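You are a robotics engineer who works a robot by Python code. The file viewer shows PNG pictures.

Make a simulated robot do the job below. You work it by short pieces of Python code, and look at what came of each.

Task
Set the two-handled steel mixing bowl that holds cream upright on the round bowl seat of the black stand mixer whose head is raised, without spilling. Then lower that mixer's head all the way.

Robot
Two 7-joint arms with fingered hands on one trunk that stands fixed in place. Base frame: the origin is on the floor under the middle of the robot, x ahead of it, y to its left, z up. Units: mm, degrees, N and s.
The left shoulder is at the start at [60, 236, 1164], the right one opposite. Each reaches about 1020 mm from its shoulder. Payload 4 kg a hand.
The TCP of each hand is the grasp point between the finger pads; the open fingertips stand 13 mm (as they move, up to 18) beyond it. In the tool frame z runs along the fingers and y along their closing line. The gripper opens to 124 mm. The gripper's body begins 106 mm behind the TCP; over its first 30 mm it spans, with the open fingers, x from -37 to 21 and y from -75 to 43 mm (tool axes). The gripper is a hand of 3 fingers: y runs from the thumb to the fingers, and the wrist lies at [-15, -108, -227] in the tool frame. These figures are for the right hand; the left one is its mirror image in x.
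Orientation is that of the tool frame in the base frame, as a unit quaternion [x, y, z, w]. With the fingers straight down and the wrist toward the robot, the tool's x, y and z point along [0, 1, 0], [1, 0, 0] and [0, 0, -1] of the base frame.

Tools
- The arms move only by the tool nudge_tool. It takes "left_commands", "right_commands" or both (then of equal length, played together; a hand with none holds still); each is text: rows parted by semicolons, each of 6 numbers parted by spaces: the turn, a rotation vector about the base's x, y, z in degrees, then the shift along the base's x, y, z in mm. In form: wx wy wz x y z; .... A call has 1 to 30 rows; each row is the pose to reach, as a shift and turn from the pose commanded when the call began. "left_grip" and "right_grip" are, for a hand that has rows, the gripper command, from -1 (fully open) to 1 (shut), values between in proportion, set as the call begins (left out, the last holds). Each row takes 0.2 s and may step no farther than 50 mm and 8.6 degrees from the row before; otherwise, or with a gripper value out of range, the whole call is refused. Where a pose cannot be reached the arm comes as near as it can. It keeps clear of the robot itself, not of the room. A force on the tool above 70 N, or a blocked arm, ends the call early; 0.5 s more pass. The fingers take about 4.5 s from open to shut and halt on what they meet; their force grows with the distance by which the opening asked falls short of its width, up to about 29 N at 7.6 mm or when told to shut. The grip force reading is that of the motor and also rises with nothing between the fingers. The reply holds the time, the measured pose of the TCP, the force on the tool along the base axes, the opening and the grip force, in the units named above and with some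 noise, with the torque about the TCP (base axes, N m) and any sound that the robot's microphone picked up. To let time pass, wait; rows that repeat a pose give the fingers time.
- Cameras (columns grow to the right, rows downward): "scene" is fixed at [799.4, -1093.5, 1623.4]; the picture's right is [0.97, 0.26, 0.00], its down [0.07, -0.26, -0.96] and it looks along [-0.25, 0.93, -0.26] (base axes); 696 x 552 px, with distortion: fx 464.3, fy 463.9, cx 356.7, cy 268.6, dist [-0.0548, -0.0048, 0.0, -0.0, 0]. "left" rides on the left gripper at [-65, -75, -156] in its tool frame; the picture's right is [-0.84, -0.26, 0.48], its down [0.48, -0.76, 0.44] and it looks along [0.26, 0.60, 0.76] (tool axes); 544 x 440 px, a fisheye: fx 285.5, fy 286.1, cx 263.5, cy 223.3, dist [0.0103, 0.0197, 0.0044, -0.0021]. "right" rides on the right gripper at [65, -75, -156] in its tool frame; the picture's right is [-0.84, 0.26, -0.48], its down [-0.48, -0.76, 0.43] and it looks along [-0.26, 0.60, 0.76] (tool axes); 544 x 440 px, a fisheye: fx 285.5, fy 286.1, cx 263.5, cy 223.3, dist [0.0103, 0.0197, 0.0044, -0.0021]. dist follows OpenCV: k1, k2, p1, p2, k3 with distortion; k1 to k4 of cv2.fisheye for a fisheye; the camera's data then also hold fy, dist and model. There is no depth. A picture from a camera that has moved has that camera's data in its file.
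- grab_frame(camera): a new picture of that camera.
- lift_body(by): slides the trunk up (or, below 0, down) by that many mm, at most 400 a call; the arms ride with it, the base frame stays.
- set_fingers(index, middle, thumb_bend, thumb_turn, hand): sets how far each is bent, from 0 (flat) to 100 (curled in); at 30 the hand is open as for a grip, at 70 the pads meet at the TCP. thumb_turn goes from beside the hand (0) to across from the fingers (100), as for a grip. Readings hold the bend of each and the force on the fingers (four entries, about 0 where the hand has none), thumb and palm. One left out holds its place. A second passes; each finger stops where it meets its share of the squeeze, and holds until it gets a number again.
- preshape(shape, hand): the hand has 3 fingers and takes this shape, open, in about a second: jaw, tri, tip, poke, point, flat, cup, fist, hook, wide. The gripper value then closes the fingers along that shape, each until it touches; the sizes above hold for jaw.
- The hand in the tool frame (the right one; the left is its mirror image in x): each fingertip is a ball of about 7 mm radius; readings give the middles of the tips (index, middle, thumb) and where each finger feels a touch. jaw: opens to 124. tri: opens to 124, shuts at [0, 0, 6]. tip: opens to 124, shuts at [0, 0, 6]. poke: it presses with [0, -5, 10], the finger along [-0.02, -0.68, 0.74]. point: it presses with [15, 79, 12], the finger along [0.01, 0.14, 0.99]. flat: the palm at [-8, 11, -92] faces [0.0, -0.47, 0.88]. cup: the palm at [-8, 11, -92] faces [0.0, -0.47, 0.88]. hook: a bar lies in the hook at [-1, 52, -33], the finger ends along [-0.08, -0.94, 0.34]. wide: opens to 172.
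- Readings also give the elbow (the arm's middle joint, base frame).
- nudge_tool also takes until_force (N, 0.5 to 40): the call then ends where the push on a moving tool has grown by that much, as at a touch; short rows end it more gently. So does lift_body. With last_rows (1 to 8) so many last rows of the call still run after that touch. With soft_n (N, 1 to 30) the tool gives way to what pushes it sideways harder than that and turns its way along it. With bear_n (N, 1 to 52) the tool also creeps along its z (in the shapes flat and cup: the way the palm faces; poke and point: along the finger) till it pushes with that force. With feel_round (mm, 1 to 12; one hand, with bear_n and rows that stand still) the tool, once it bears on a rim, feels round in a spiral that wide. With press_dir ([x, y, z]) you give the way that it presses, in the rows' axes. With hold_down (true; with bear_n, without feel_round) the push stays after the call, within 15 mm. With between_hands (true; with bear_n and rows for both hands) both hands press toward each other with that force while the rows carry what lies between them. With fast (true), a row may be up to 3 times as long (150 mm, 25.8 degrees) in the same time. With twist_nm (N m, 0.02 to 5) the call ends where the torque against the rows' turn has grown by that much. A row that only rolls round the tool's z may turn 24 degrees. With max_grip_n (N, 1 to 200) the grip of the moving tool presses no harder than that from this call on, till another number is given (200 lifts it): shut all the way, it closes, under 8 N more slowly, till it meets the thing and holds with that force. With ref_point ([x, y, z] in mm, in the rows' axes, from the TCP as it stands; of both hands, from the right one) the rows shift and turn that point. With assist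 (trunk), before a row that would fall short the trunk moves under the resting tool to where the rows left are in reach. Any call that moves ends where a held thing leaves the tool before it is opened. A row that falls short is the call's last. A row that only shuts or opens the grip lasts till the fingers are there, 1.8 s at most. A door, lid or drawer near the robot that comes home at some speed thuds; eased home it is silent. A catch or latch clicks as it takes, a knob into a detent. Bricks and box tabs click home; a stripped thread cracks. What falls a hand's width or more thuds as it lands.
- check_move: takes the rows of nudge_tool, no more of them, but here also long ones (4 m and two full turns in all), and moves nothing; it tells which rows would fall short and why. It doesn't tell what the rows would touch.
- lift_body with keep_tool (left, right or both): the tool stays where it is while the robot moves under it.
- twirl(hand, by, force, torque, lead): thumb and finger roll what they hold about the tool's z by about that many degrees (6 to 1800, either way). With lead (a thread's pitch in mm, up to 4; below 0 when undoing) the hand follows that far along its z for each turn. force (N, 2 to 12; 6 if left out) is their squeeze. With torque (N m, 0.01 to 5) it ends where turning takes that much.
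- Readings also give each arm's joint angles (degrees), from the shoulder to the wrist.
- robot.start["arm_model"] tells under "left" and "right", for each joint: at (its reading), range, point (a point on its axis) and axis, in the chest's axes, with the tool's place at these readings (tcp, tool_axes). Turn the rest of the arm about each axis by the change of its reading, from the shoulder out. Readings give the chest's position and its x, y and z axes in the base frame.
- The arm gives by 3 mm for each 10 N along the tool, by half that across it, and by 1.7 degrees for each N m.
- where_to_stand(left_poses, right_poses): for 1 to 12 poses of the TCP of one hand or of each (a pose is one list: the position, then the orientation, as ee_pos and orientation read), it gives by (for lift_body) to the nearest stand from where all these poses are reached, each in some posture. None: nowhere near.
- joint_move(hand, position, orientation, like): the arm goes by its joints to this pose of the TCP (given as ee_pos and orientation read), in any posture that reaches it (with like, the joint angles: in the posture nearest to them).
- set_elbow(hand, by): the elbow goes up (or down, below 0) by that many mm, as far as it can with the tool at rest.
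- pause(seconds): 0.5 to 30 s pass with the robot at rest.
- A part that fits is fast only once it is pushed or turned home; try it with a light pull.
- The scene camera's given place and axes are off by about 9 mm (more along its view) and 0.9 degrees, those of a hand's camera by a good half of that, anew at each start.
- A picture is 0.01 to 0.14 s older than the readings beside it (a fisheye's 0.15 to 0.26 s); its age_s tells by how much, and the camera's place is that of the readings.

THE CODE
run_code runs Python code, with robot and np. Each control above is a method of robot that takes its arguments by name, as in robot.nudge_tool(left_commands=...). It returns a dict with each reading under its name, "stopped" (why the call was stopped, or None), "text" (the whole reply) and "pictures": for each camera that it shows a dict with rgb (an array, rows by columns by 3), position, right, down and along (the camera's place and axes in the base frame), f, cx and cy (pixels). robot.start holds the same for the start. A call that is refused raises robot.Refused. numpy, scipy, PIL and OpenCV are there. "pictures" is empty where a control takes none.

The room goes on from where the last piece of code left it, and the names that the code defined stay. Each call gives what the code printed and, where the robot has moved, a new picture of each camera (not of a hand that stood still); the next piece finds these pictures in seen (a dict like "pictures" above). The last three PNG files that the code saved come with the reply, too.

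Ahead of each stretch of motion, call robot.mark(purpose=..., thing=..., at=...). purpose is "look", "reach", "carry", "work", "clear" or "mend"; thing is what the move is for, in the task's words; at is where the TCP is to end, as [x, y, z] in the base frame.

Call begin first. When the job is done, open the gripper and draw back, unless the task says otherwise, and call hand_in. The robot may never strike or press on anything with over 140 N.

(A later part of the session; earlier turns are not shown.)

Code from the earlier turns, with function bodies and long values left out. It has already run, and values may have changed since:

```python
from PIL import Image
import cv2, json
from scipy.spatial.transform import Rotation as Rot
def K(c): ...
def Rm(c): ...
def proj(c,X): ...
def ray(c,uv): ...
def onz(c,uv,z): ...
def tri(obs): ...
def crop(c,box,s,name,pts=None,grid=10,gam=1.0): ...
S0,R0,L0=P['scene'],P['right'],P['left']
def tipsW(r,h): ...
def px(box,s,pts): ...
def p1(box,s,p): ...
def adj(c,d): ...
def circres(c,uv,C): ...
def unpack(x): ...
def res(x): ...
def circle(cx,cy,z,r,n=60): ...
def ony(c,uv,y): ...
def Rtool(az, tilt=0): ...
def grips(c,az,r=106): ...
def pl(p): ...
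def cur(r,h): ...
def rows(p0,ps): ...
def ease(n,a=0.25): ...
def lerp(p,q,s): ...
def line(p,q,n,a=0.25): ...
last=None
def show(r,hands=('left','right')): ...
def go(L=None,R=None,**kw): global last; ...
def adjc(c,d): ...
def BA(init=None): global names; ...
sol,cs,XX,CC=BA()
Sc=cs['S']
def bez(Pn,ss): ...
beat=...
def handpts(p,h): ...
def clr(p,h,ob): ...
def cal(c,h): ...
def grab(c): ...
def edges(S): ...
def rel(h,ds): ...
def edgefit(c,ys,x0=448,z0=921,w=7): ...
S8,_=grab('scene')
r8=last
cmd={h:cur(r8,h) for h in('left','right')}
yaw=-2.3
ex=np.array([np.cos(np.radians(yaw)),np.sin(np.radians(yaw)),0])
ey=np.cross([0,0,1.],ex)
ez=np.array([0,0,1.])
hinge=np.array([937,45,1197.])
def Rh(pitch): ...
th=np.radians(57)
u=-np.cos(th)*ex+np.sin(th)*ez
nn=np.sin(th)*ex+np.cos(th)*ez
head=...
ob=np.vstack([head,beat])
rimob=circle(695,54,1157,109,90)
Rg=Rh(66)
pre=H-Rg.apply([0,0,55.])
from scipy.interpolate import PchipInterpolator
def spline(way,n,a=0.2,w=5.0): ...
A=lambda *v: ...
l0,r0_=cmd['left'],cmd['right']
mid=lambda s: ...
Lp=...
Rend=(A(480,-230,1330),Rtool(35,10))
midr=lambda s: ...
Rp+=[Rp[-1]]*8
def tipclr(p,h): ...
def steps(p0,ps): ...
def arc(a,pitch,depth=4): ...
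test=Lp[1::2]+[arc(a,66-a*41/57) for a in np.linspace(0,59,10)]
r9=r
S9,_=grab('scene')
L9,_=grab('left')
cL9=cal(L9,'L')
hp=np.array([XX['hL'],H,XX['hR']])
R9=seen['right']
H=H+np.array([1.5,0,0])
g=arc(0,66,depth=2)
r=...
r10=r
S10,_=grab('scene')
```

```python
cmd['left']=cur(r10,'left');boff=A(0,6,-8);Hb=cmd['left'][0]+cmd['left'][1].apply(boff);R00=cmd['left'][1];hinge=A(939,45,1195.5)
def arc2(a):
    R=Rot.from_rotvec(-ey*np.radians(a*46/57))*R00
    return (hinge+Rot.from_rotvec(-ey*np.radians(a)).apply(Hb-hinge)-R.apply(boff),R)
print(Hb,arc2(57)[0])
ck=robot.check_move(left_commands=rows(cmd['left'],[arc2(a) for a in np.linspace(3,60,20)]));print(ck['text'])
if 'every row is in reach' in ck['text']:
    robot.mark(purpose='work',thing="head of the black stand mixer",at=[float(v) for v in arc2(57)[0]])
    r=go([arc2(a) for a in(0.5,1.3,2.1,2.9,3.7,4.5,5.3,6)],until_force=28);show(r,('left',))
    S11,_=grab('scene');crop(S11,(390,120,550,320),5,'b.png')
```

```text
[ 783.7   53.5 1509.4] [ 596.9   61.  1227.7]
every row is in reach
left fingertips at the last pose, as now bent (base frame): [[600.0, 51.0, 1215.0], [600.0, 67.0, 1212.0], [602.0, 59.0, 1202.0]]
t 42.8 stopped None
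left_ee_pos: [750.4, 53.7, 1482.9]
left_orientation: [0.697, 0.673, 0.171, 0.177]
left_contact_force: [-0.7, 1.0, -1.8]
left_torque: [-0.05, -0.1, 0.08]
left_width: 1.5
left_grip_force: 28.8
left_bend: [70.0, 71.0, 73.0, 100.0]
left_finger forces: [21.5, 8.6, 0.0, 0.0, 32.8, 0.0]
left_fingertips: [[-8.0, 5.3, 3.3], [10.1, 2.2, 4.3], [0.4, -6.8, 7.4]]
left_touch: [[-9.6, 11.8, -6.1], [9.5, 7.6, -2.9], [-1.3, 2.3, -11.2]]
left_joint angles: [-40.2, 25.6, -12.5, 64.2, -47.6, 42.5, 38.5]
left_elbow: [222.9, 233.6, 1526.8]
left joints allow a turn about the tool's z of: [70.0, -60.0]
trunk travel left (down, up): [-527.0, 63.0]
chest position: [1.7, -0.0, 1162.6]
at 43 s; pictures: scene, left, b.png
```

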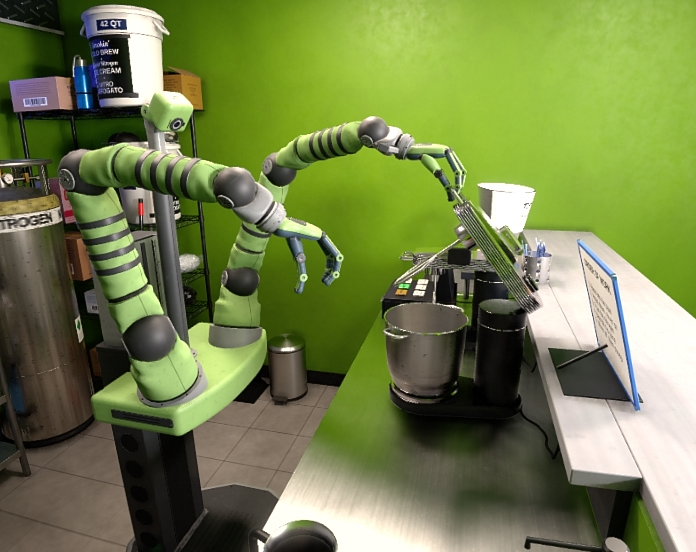

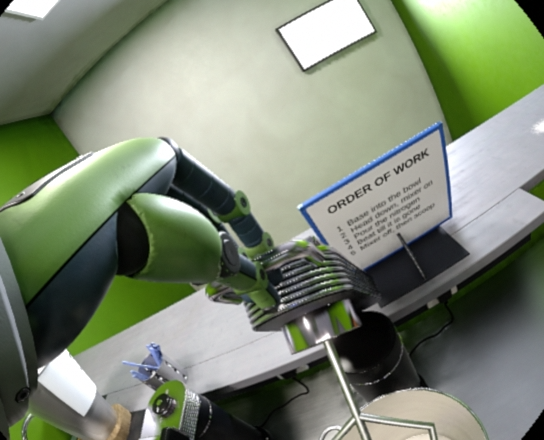

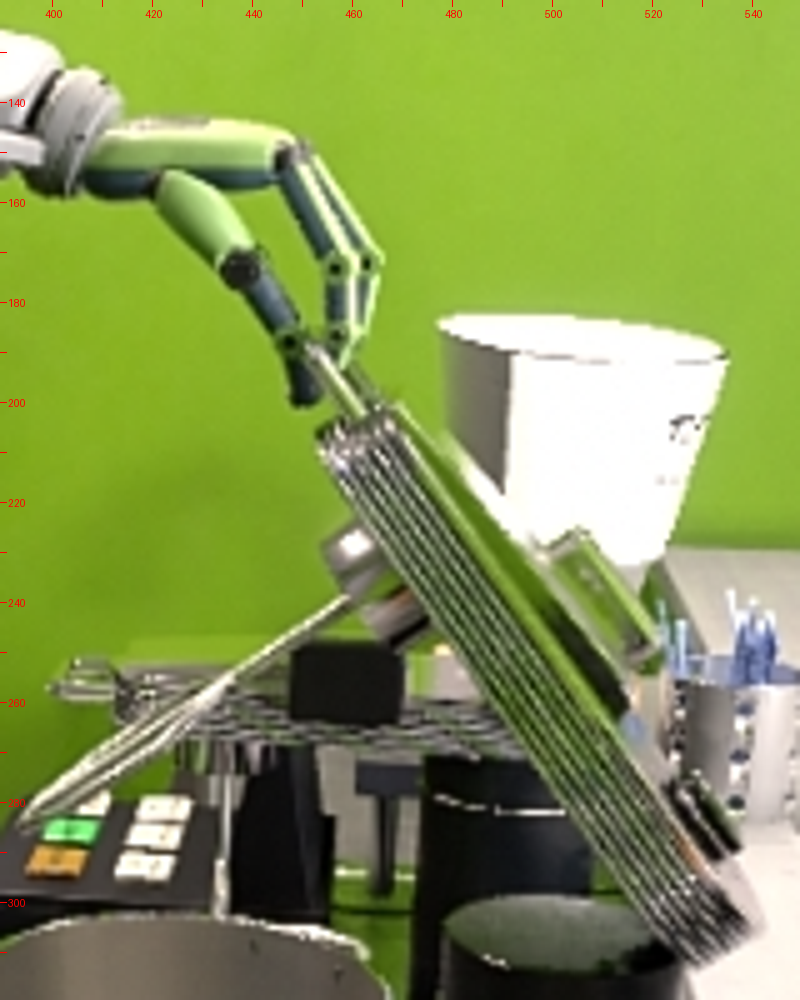

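```python
r=go([arc2(6+45*s) for s in ease(20,0.25)]);show(r,('left',));print(cmd['left'][0])
S12,_=grab('scene');crop(S12,(350,220,550,425),5,'b.png',gam=0.8)
R12,_=grab('right');crop(R12,(90,0,370,260),4,'a.png',gam=0.7)
```

```text
t 47.1 stopped None
left_ee_pos: [601.2, 59.9, 1264.9]
left_orientation: [0.606, 0.583, 0.372, 0.393]
left_contact_force: [-2.3, 3.7, -3.4]
left_torque: [-0.13, -0.21, 0.08]
left_width: 0.7
left_grip_force: 28.8
left_bend: [70.0, 71.0, 73.0, 100.0]
left_finger forces: [20.0, 5.6, 0.0, 0.0, 36.4, 0.0]
left_fingertips: [[-7.5, 5.6, 4.9], [10.0, 0.9, 4.8], [2.0, -7.3, 8.3]]
left_touch: [[-10.6, 11.5, -7.3], [8.0, 4.8, -1.0], [-0.8, 1.0, -9.8]]
left_joint angles: [-53.7, 19.1, -24.8, 139.6, -154.9, 76.9, 157.7]
left_elbow: [169.2, 245.9, 1549.1]
left joints allow a turn about the tool's z of: [10.0, -30.0]
trunk travel left (down, up): [-527.0, 63.0]
chest position: [1.6, -1.0, 1161.7]
[ 602.3   60.8 1263.4]
at 47 s; pictures: scene, left, b.png, a.png
```

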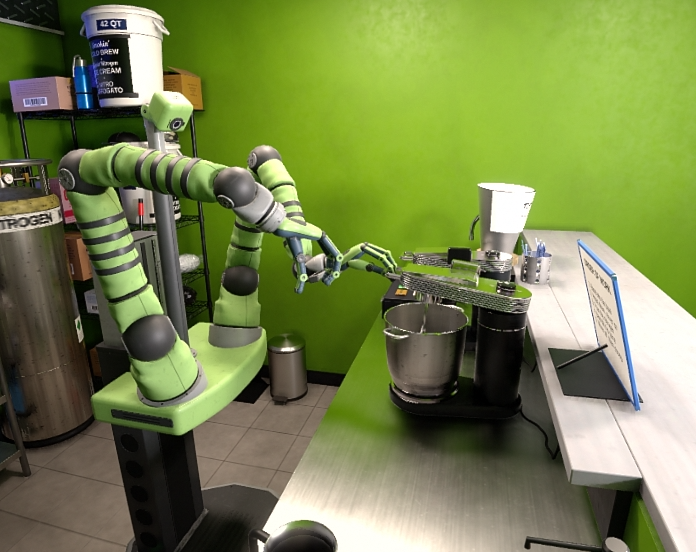

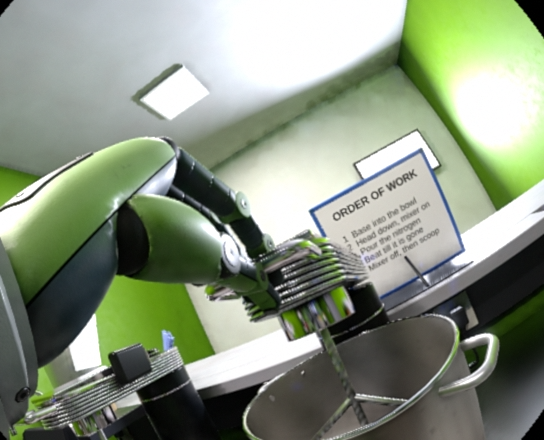

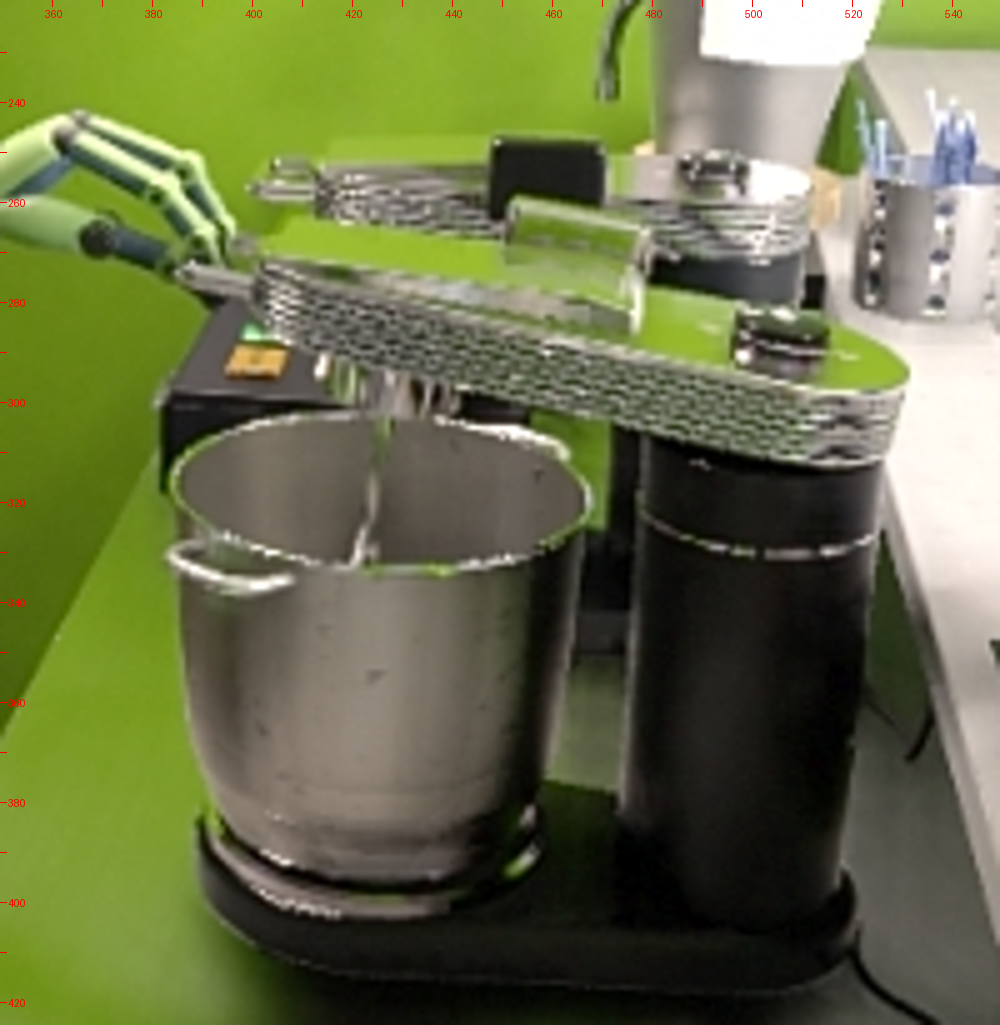

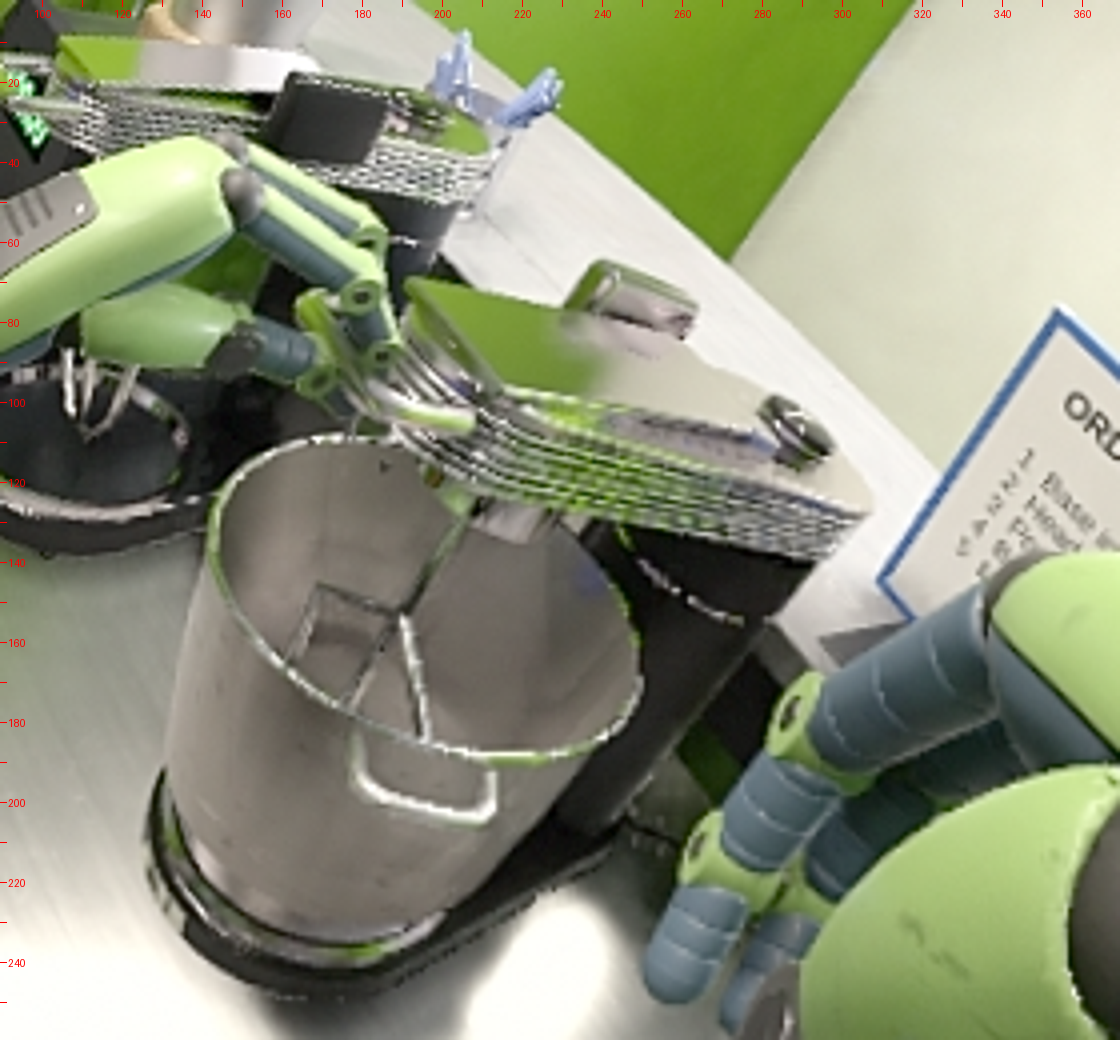

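```python
Rfix=cmd['left'][1]
def arc3(a): return (hinge+Rot.from_rotvec(-ey*np.radians(a)).apply(Hb-hinge)-Rfix.apply(boff)+A(-1,0.5,0),Rfix)
ps=[arc3(a) for a in(51.5,52.3,53.1,53.9,54.7,55.4,56,56.5,57,57.4,57.8,58.2,58.6,59,59.4,59.8)]
ck=robot.check_move(left_commands=rows(cmd['left'],ps));print(ck['text'])
if 'every row is in reach' in ck['text']:
    r=go(ps,until_force=12);show(r,('left',));r13=r
    S13,_=grab('scene');crop(S13,(350,220,550,425),5,'b.png',gam=0.8)
    R13,_=grab('right');crop(R13,(90,0,370,260),4,'a.png',gam=0.7)
```

```text
every row is in reach
left fingertips at the last pose, as now bent (base frame): [[600.0, 52.0, 1214.0], [598.0, 70.0, 1211.0], [597.0, 61.0, 1201.0]]
t 50.9 stopped None
left_ee_pos: [594.4, 62.0, 1216.1]
left_orientation: [0.604, 0.586, 0.372, 0.391]
left_contact_force: [0.2, 4.5, 2.8]
left_torque: [-0.3, 0.06, 0.28]
left_width: 0.0
left_grip_force: 28.4
left_bend: [69.0, 72.0, 75.0, 100.0]
left_finger forces: [31.8, 6.9, 0.0, 0.1, 36.3, 0.1]
left_fingertips: [[-12.6, 5.7, 5.6], [10.0, -0.5, 3.8], [-1.7, -3.2, 9.5]]
left_touch: [[-16.4, 15.4, -9.3], [8.7, 11.2, -5.0], [-3.4, 6.0, -15.9]]
left_joint angles: [-50.6, 26.1, -23.7, 142.5, -155.6, 84.8, 164.0]
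left_elbow: [206.3, 212.8, 1534.3]
left joints allow a turn about the tool's z of: [10.0, -50.0]
trunk travel left (down, up): [-527.0, 63.0]
chest position: [1.4, -0.9, 1161.8]
heard: click
at 51 s; pictures: scene, left, b.png, a.png
```

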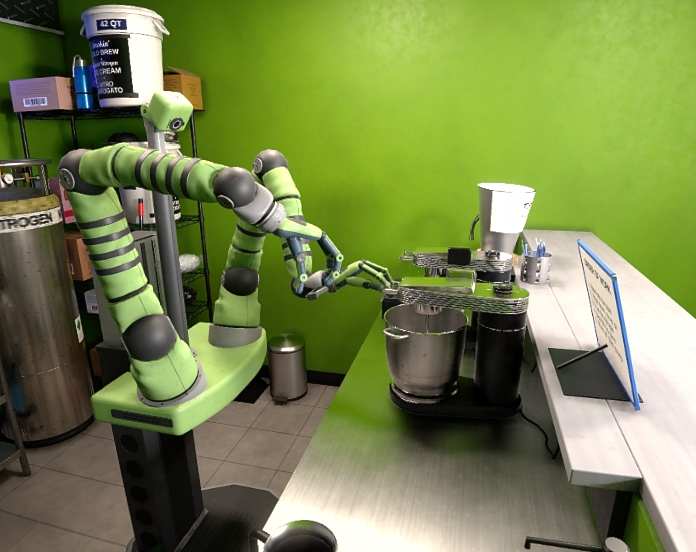

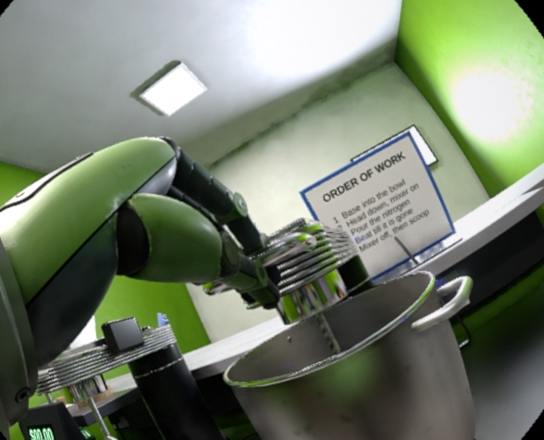

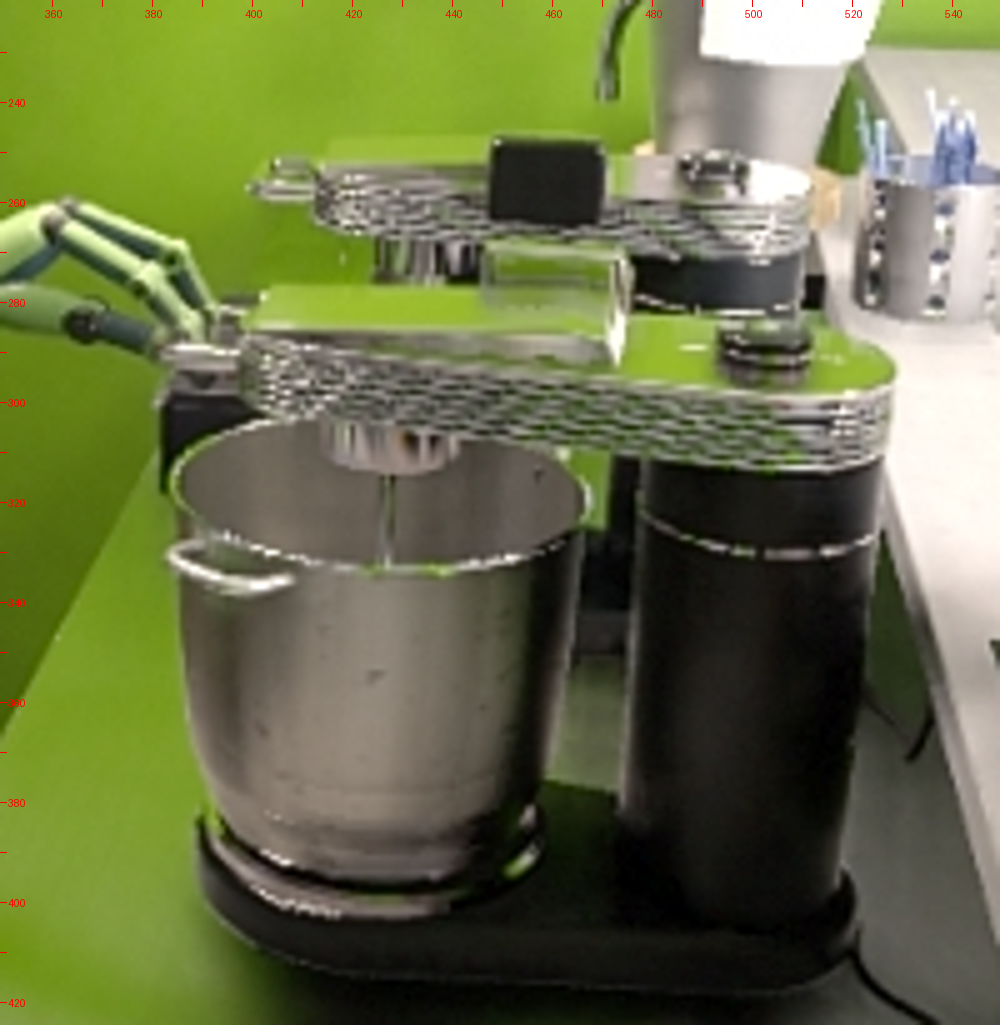

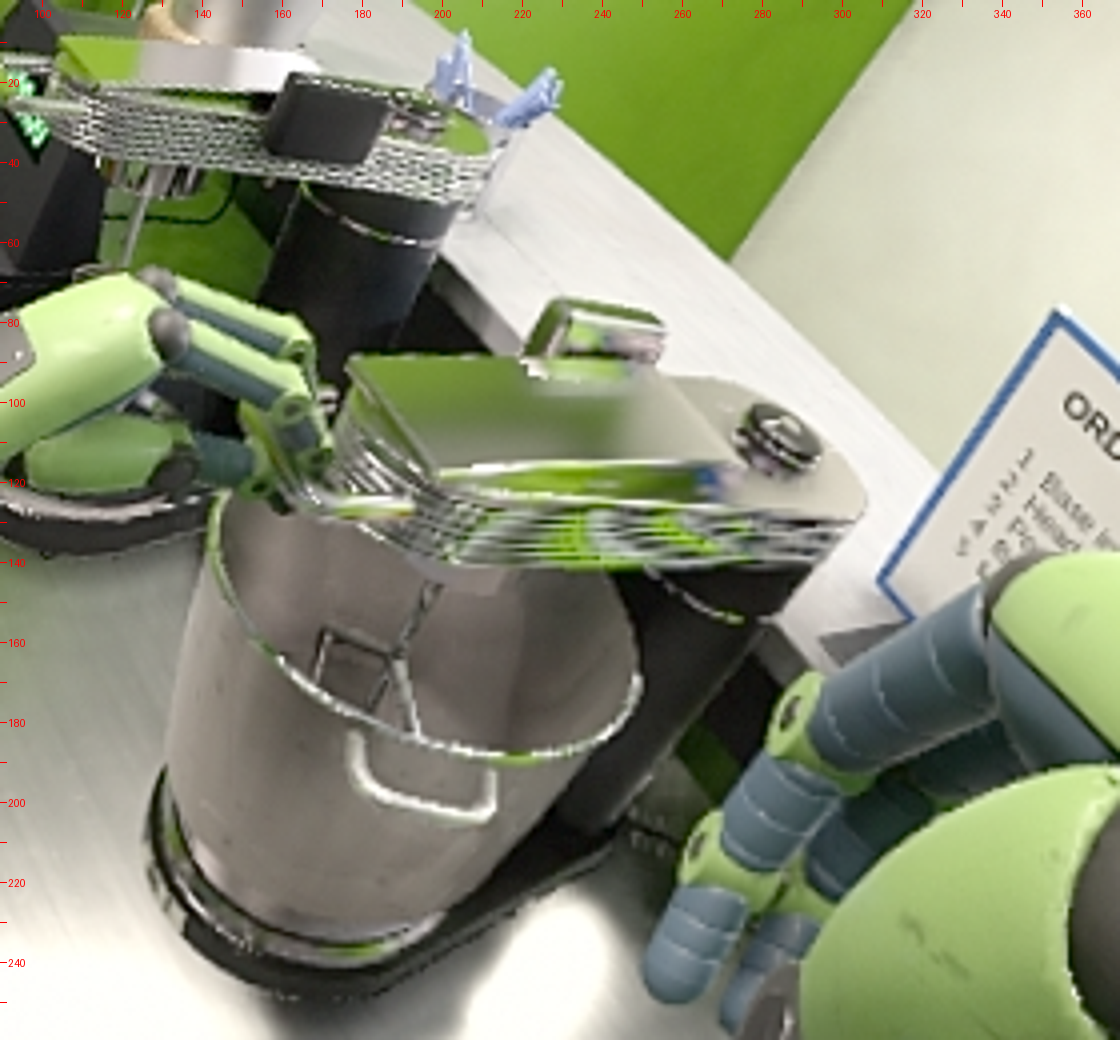

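```python
l0=cmd['left']
end=(A(520,120,1380),Rh(62))
Lp=spline([l0,(l0[0]+A(-22,1,24),Rh(31)),(l0[0]+A(-52,8,52),Rh(41)),(A(522,90,1315),Rh(52)),end],12,0.35)
bar=np.array([A(587,62,1232)+b*ey for b in np.linspace(-36,36,13)])
tp=A([-8,37,5],[9,37,5],[0,-37,7])
print([round(np.linalg.norm((p[0]+p[1].apply(tp))[:,None]-bar[None],axis=2).min()-14) for p in Lp],steps(l0,Lp))
ck=robot.check_move(left_commands=rows(l0,Lp));print(ck['text'])
if 'every row is in reach' in ck['text']:
    robot.mark(purpose='clear',thing="head of the black stand mixer",at=[520,120,1380])
    r=go([l0],left_grip=0.05);print(r['left_width'],r['left_contact_force'],r['left_finger forces'],r['left_fingertips'],[l for l in r['text'].split('\n') if 'heard' in l])
    if r['left_width']>45 and max(r['left_finger forces'])<1:
        r=go(Lp)
    show(r)
    S14,_=grab('scene');crop(S14,(350,220,550,425),5,'b.png',gam=0.8,pts=proj(Sc,np.vstack([circle(696.3,54,1157,108.5,24),[[696.3,54,z] for z in(1170,1140,1110)]])))
    R14,_=grab('right');crop(R14,(90,0,370,260),4,'a.png',gam=0.7)
```

```text
[14, 13, 16, 26, 40, 60, 83, 102, 122, 137, 145, 146] (np.float64(27.607170657849842), np.float64(5.572112792359855))
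every row is in reach
left fingertips at the last pose, as now bent (base frame): [[527.0, 105.0, 1380.0], [522.0, 128.0, 1378.0], [521.0, 116.0, 1372.0]]
58.4 [-3.1, 0.8, -0.2] [3.2, 0.0, 0.0, 0.0, 0.0, 0.0] [[-7.7, 35.6, 3.7], [9.0, 35.6, 4.9], [0.6, -37.0, 7.2]] []
t 53.8 stopped None
left_ee_pos: [592.4, 61.2, 1214.4]
left_orientation: [0.604, 0.586, 0.372, 0.391]
left_contact_force: [-3.1, 0.8, -0.2]
left_mean force: [-1.65, -0.2, -1.73]
left_torque: [-0.05, -0.1, 0.01]
left_width: 58.4
left_grip_force: 0.1
left_bend: [52.0, 51.0, 51.0, 100.0]
left_finger forces: [3.2, 0.0, 0.0, 0.0, 0.0, 0.0]
left_fingertips: [[-7.7, 35.6, 3.7], [9.0, 35.6, 4.9], [0.6, -37.0, 7.2]]
left_touch: [[-4.1, 36.0, 12.2], -, -]
left_joint angles: [-50.7, 26.2, -23.5, 142.6, -155.4, 85.0, 164.1]
left_elbow: [205.9, 212.0, 1534.8]
right_ee_pos: [479.9, -228.8, 1325.6]
right_orientation: [0.461, 0.883, 0.076, 0.04]
right_contact_force: [-0.8, 0.1, 0.3]
right_mean force: [0.1, -0.04, -0.17]
right_torque: [0.02, -0.02, 0.01]
right_width: 45.1
right_grip_force: 0.0
right_bend: [56.0, 55.0, 56.0, 100.0]
right_finger forces: [0.0, 0.0, 0.1, 0.0, 0.0, 0.0]
right_fingertips: [[7.7, 29.0, 5.1], [-10.2, 29.7, 4.6], [-0.3, -29.7, 7.3]]
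right_joint angles: [40.7, -19.3, 36.4, 113.4, 29.6, 47.8, -57.1]
right_elbow: [-1.5, -287.8, 1555.9]
left joints allow a turn about the tool's z of: [10.0, -50.0]
trunk travel left (down, up): [-527.0, 63.0]
chest position: [1.5, -0.4, 1164.0]
at 54 s; pictures: scene, left, b.png, a.png
```

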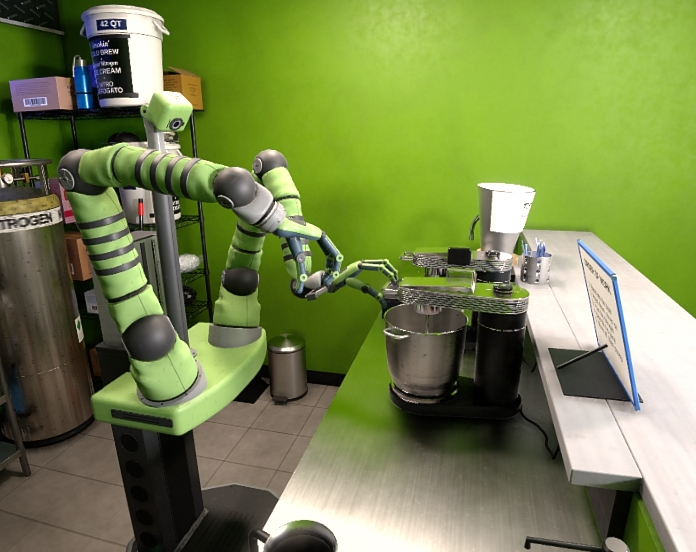

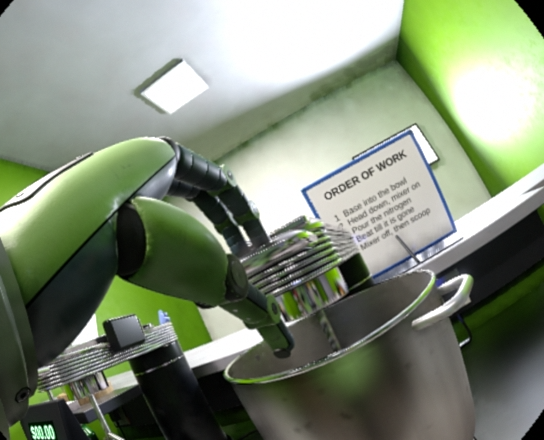

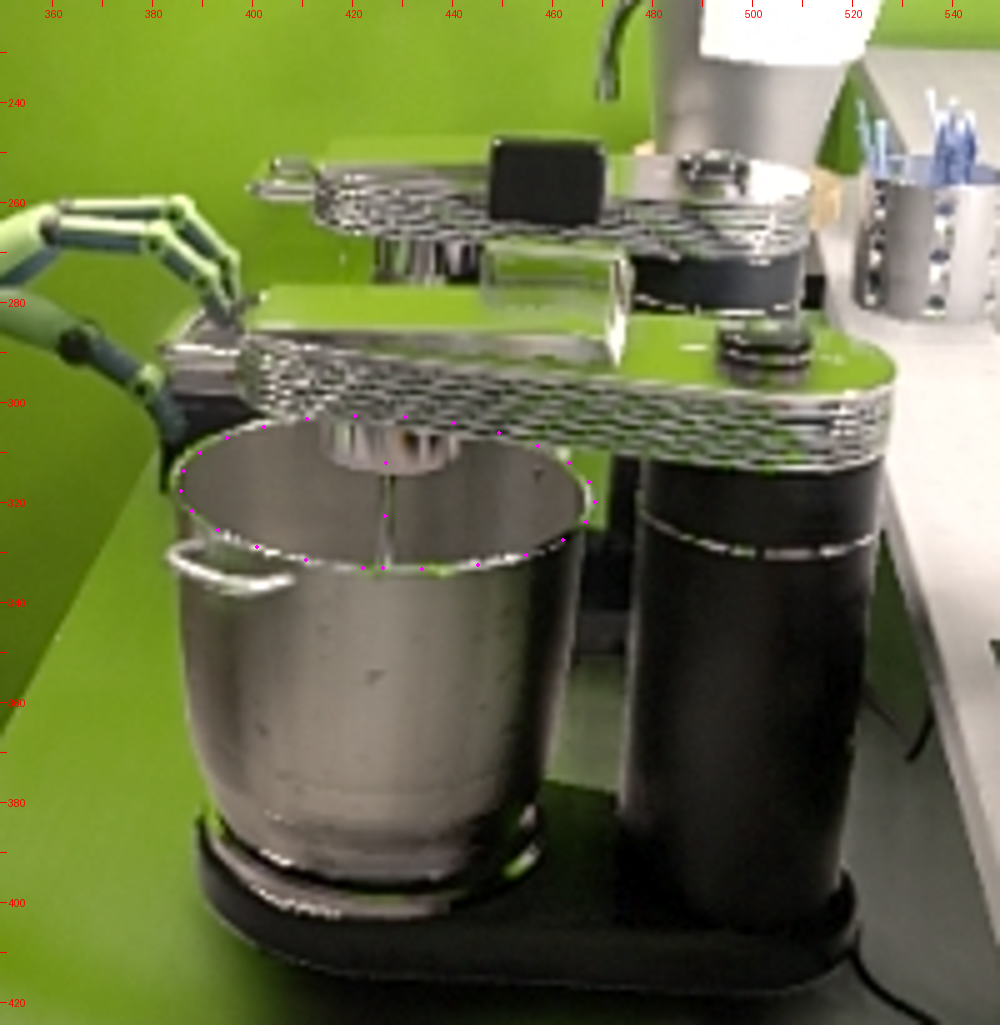

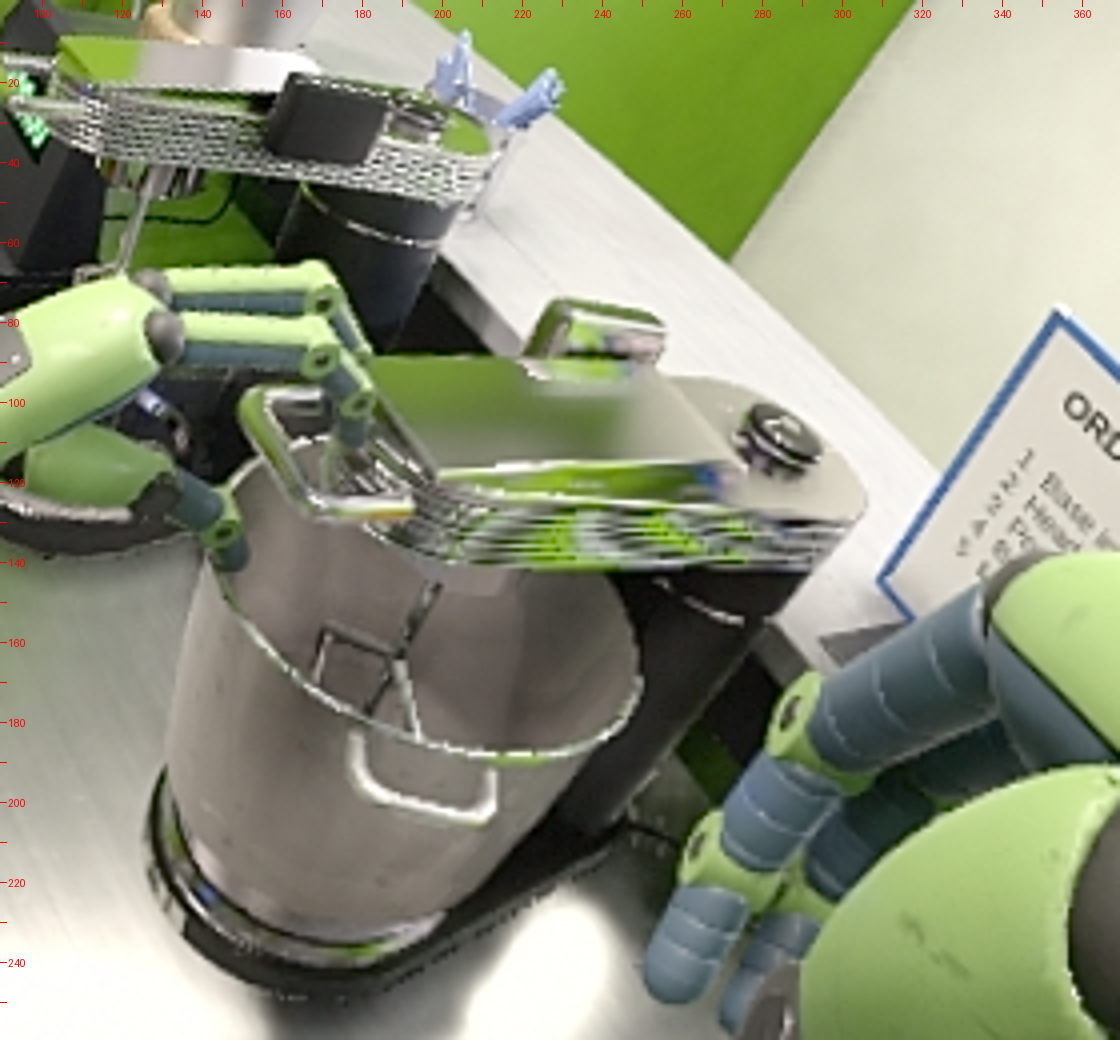

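```python
r=go(Lp);show(r,('left',))
S15,_=grab('scene');crop(S15,(350,220,550,425),5,'b.png',gam=0.8,pts=proj(Sc,np.vstack([circle(696.3,54,1157,108.5,24),[[696.3,54,z] for z in(1170,1140,1110)]])))
R15,_=grab('right');crop(R15,(90,0,370,260),4,'a.png',gam=0.7)
d=np.abs(S15['rgb'].astype(int)-S0['rgb'].astype(int)).max(2);Image.fromarray(np.clip(d*3,0,255).astype(np.uint8)).save('c.png')
```

```text
t 57.5 stopped None
left_ee_pos: [520.5, 118.4, 1380.7]
left_orientation: [0.7, 0.671, 0.168, 0.175]
left_contact_force: [0.2, -0.6, -0.1]
left_torque: [0.0, -0.02, -0.01]
left_width: 58.4
left_grip_force: 0.2
left_bend: [51.0, 51.0, 51.0, 100.0]
left_finger forces: [0.0, 0.1, 0.0, 0.1, 0.0, 0.0]
left_fingertips: [[-8.5, 36.0, 5.4], [9.0, 36.1, 4.5], [0.6, -37.0, 7.2]]
left_joint angles: [-58.9, -10.1, -16.9, 118.9, -77.8, 46.5, 72.2]
left_elbow: [53.3, 401.7, 1522.6]
left joints allow a turn about the tool's z of: [100.0, -140.0]
trunk travel left (down, up): [-527.0, 63.0]
chest position: [1.4, 0.1, 1164.0]
at 57 s; pictures: scene, left, b.png, a.png, c.png
```

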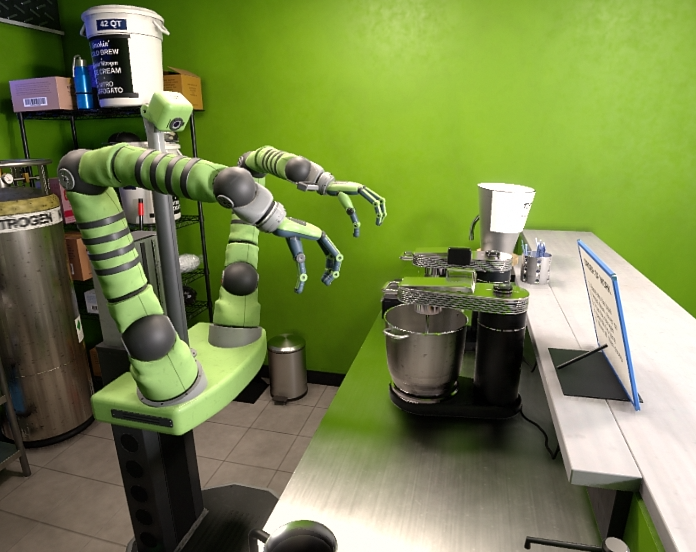

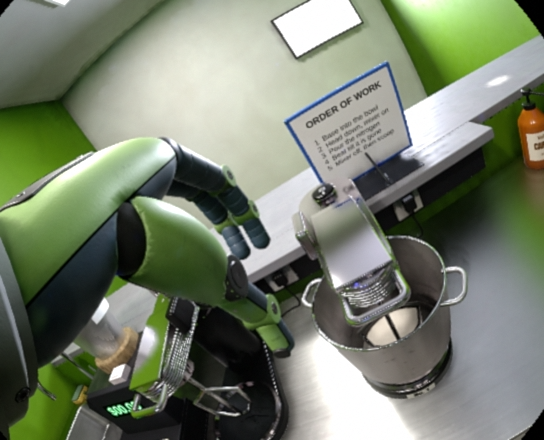

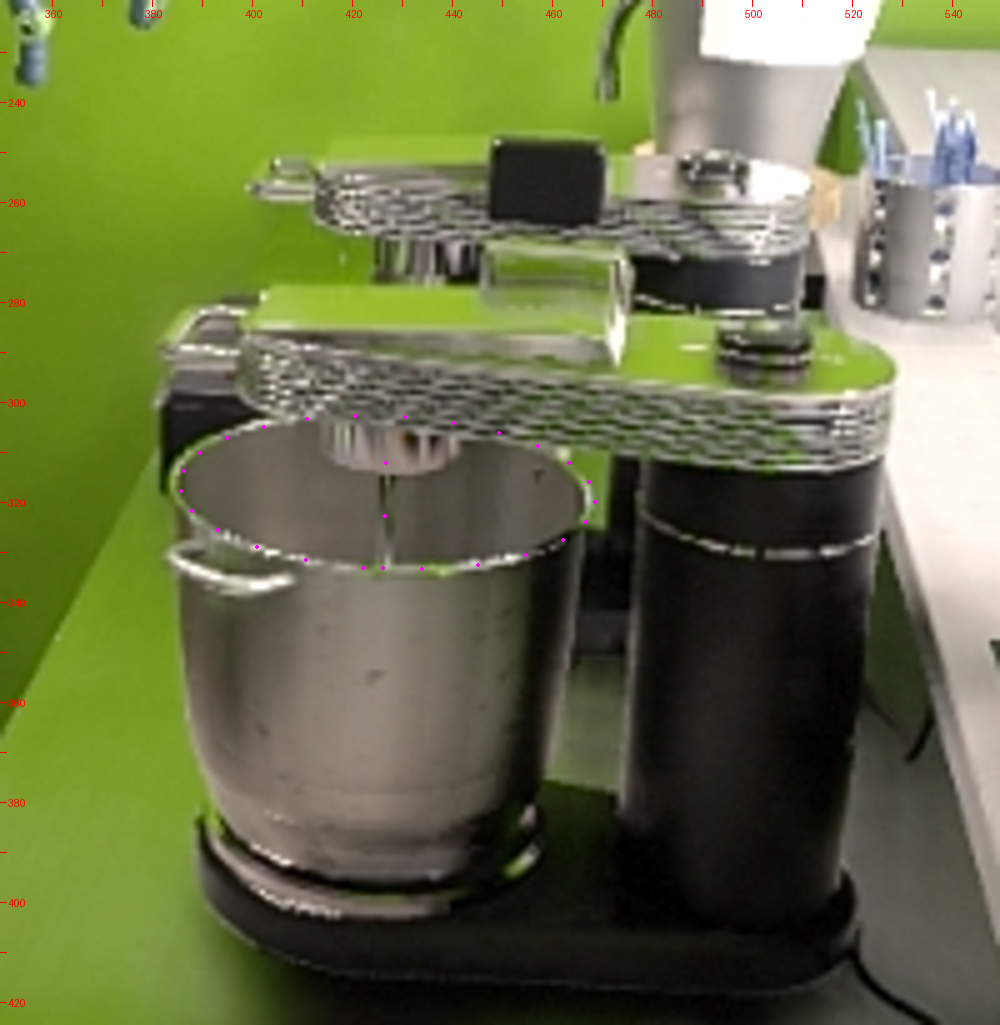

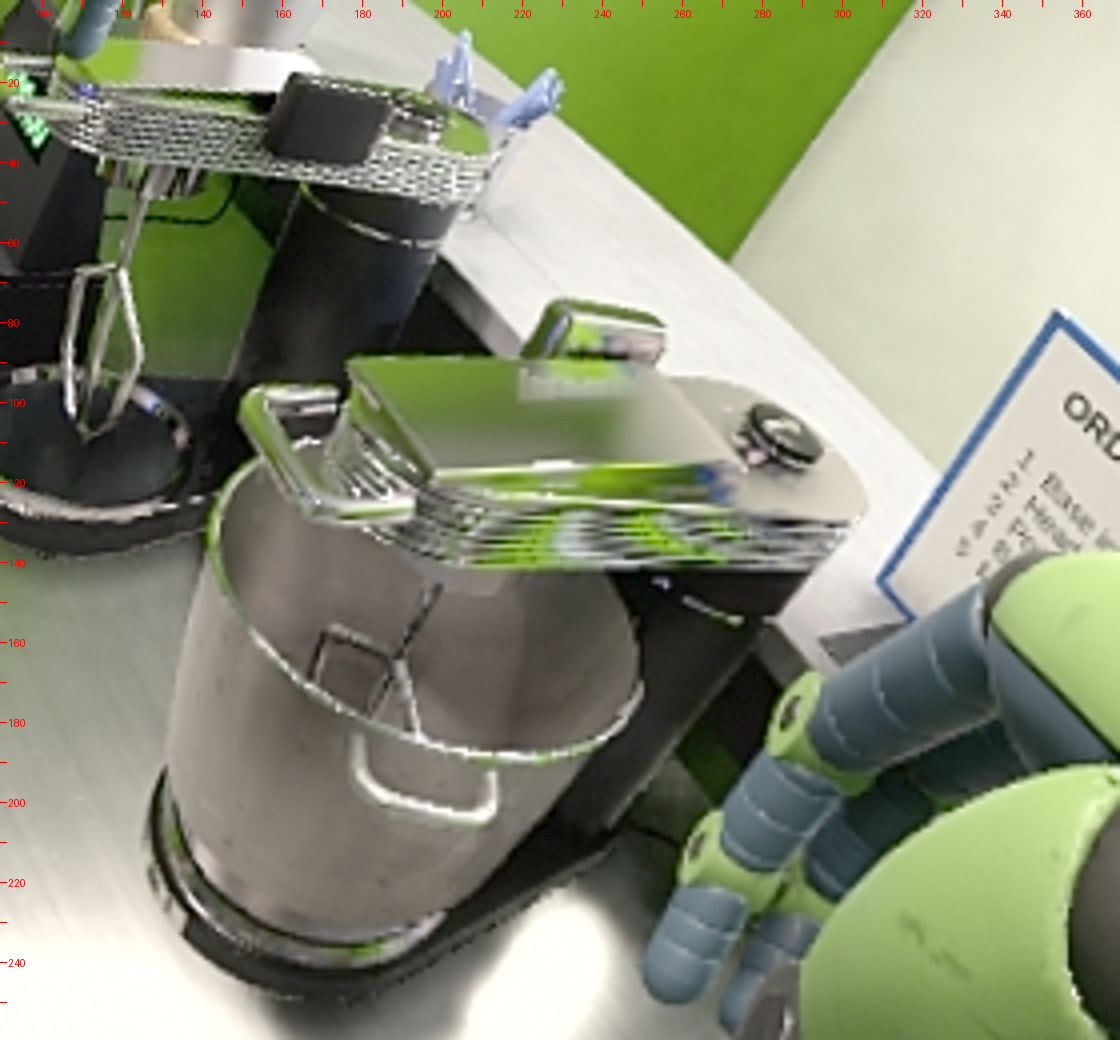

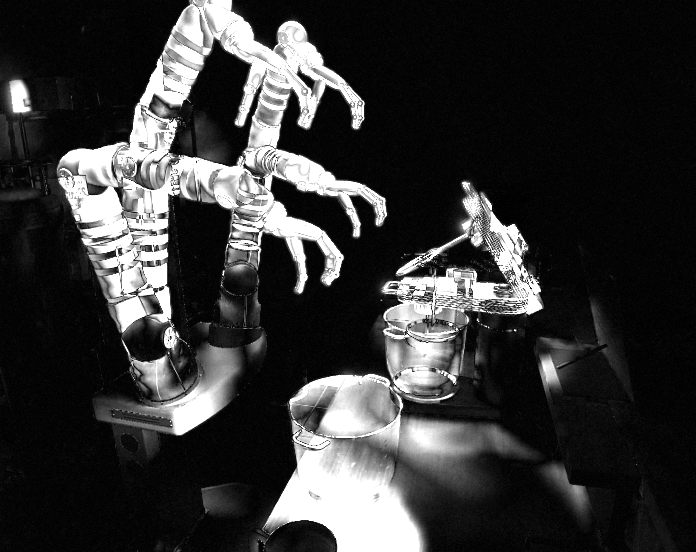

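```python
def shift(a,b,box):
    x0,y0,x1,y1=box;f=lambda c:cv2.GaussianBlur(cv2.cvtColor(c['rgb'],cv2.COLOR_RGB2GRAY).astype(np.float32),(0,0),1)[y0:y1,x0:x1]
    W=np.eye(2,3,dtype=np.float32);_,W=cv2.findTransformECC(f(a),f(b),W,cv2.MOTION_TRANSLATION);return np.round(W[:,2],2).tolist()
S16,_=grab('scene');R16,_=grab('right');L16,_=grab('left')
print('scene head',shift(S13,S16,(400,274,445,316)),shift(S14,S16,(400,274,445,316)),'bowl',shift(S8,S16,(380,325,470,400)))
print('right head',shift(R13,R16,(195,85,260,145)),'ref',shift(R13,R16,(150,170,230,230)))
crop(L16,(280,170,480,410),4,'a.png')
```

```text
scene head [-0.029999999329447746, -0.019999999552965164] [-0.07999999821186066, -0.019999999552965164] bowl [0.11999999731779099, 0.09000000357627869]
right head [-0.6800000071525574, 0.49000000953674316] ref [0.3499999940395355, 0.1899999976158142]
at 57 s; pictures: a.png
```

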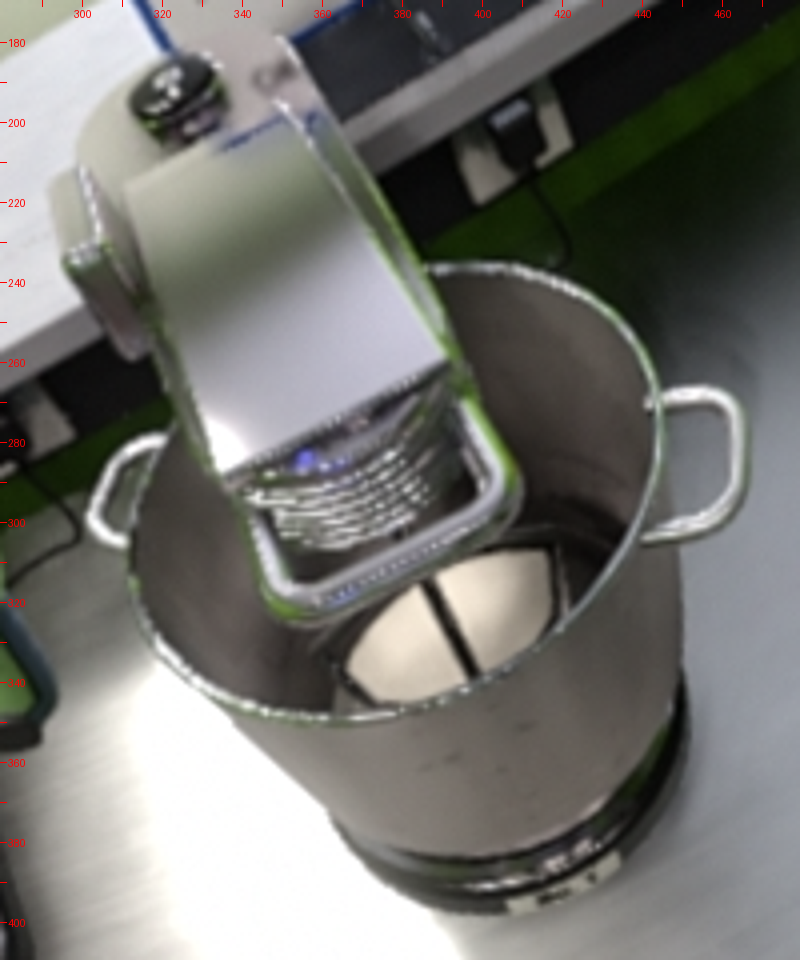

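Request:
hand_in()

```text
Handed in.
```

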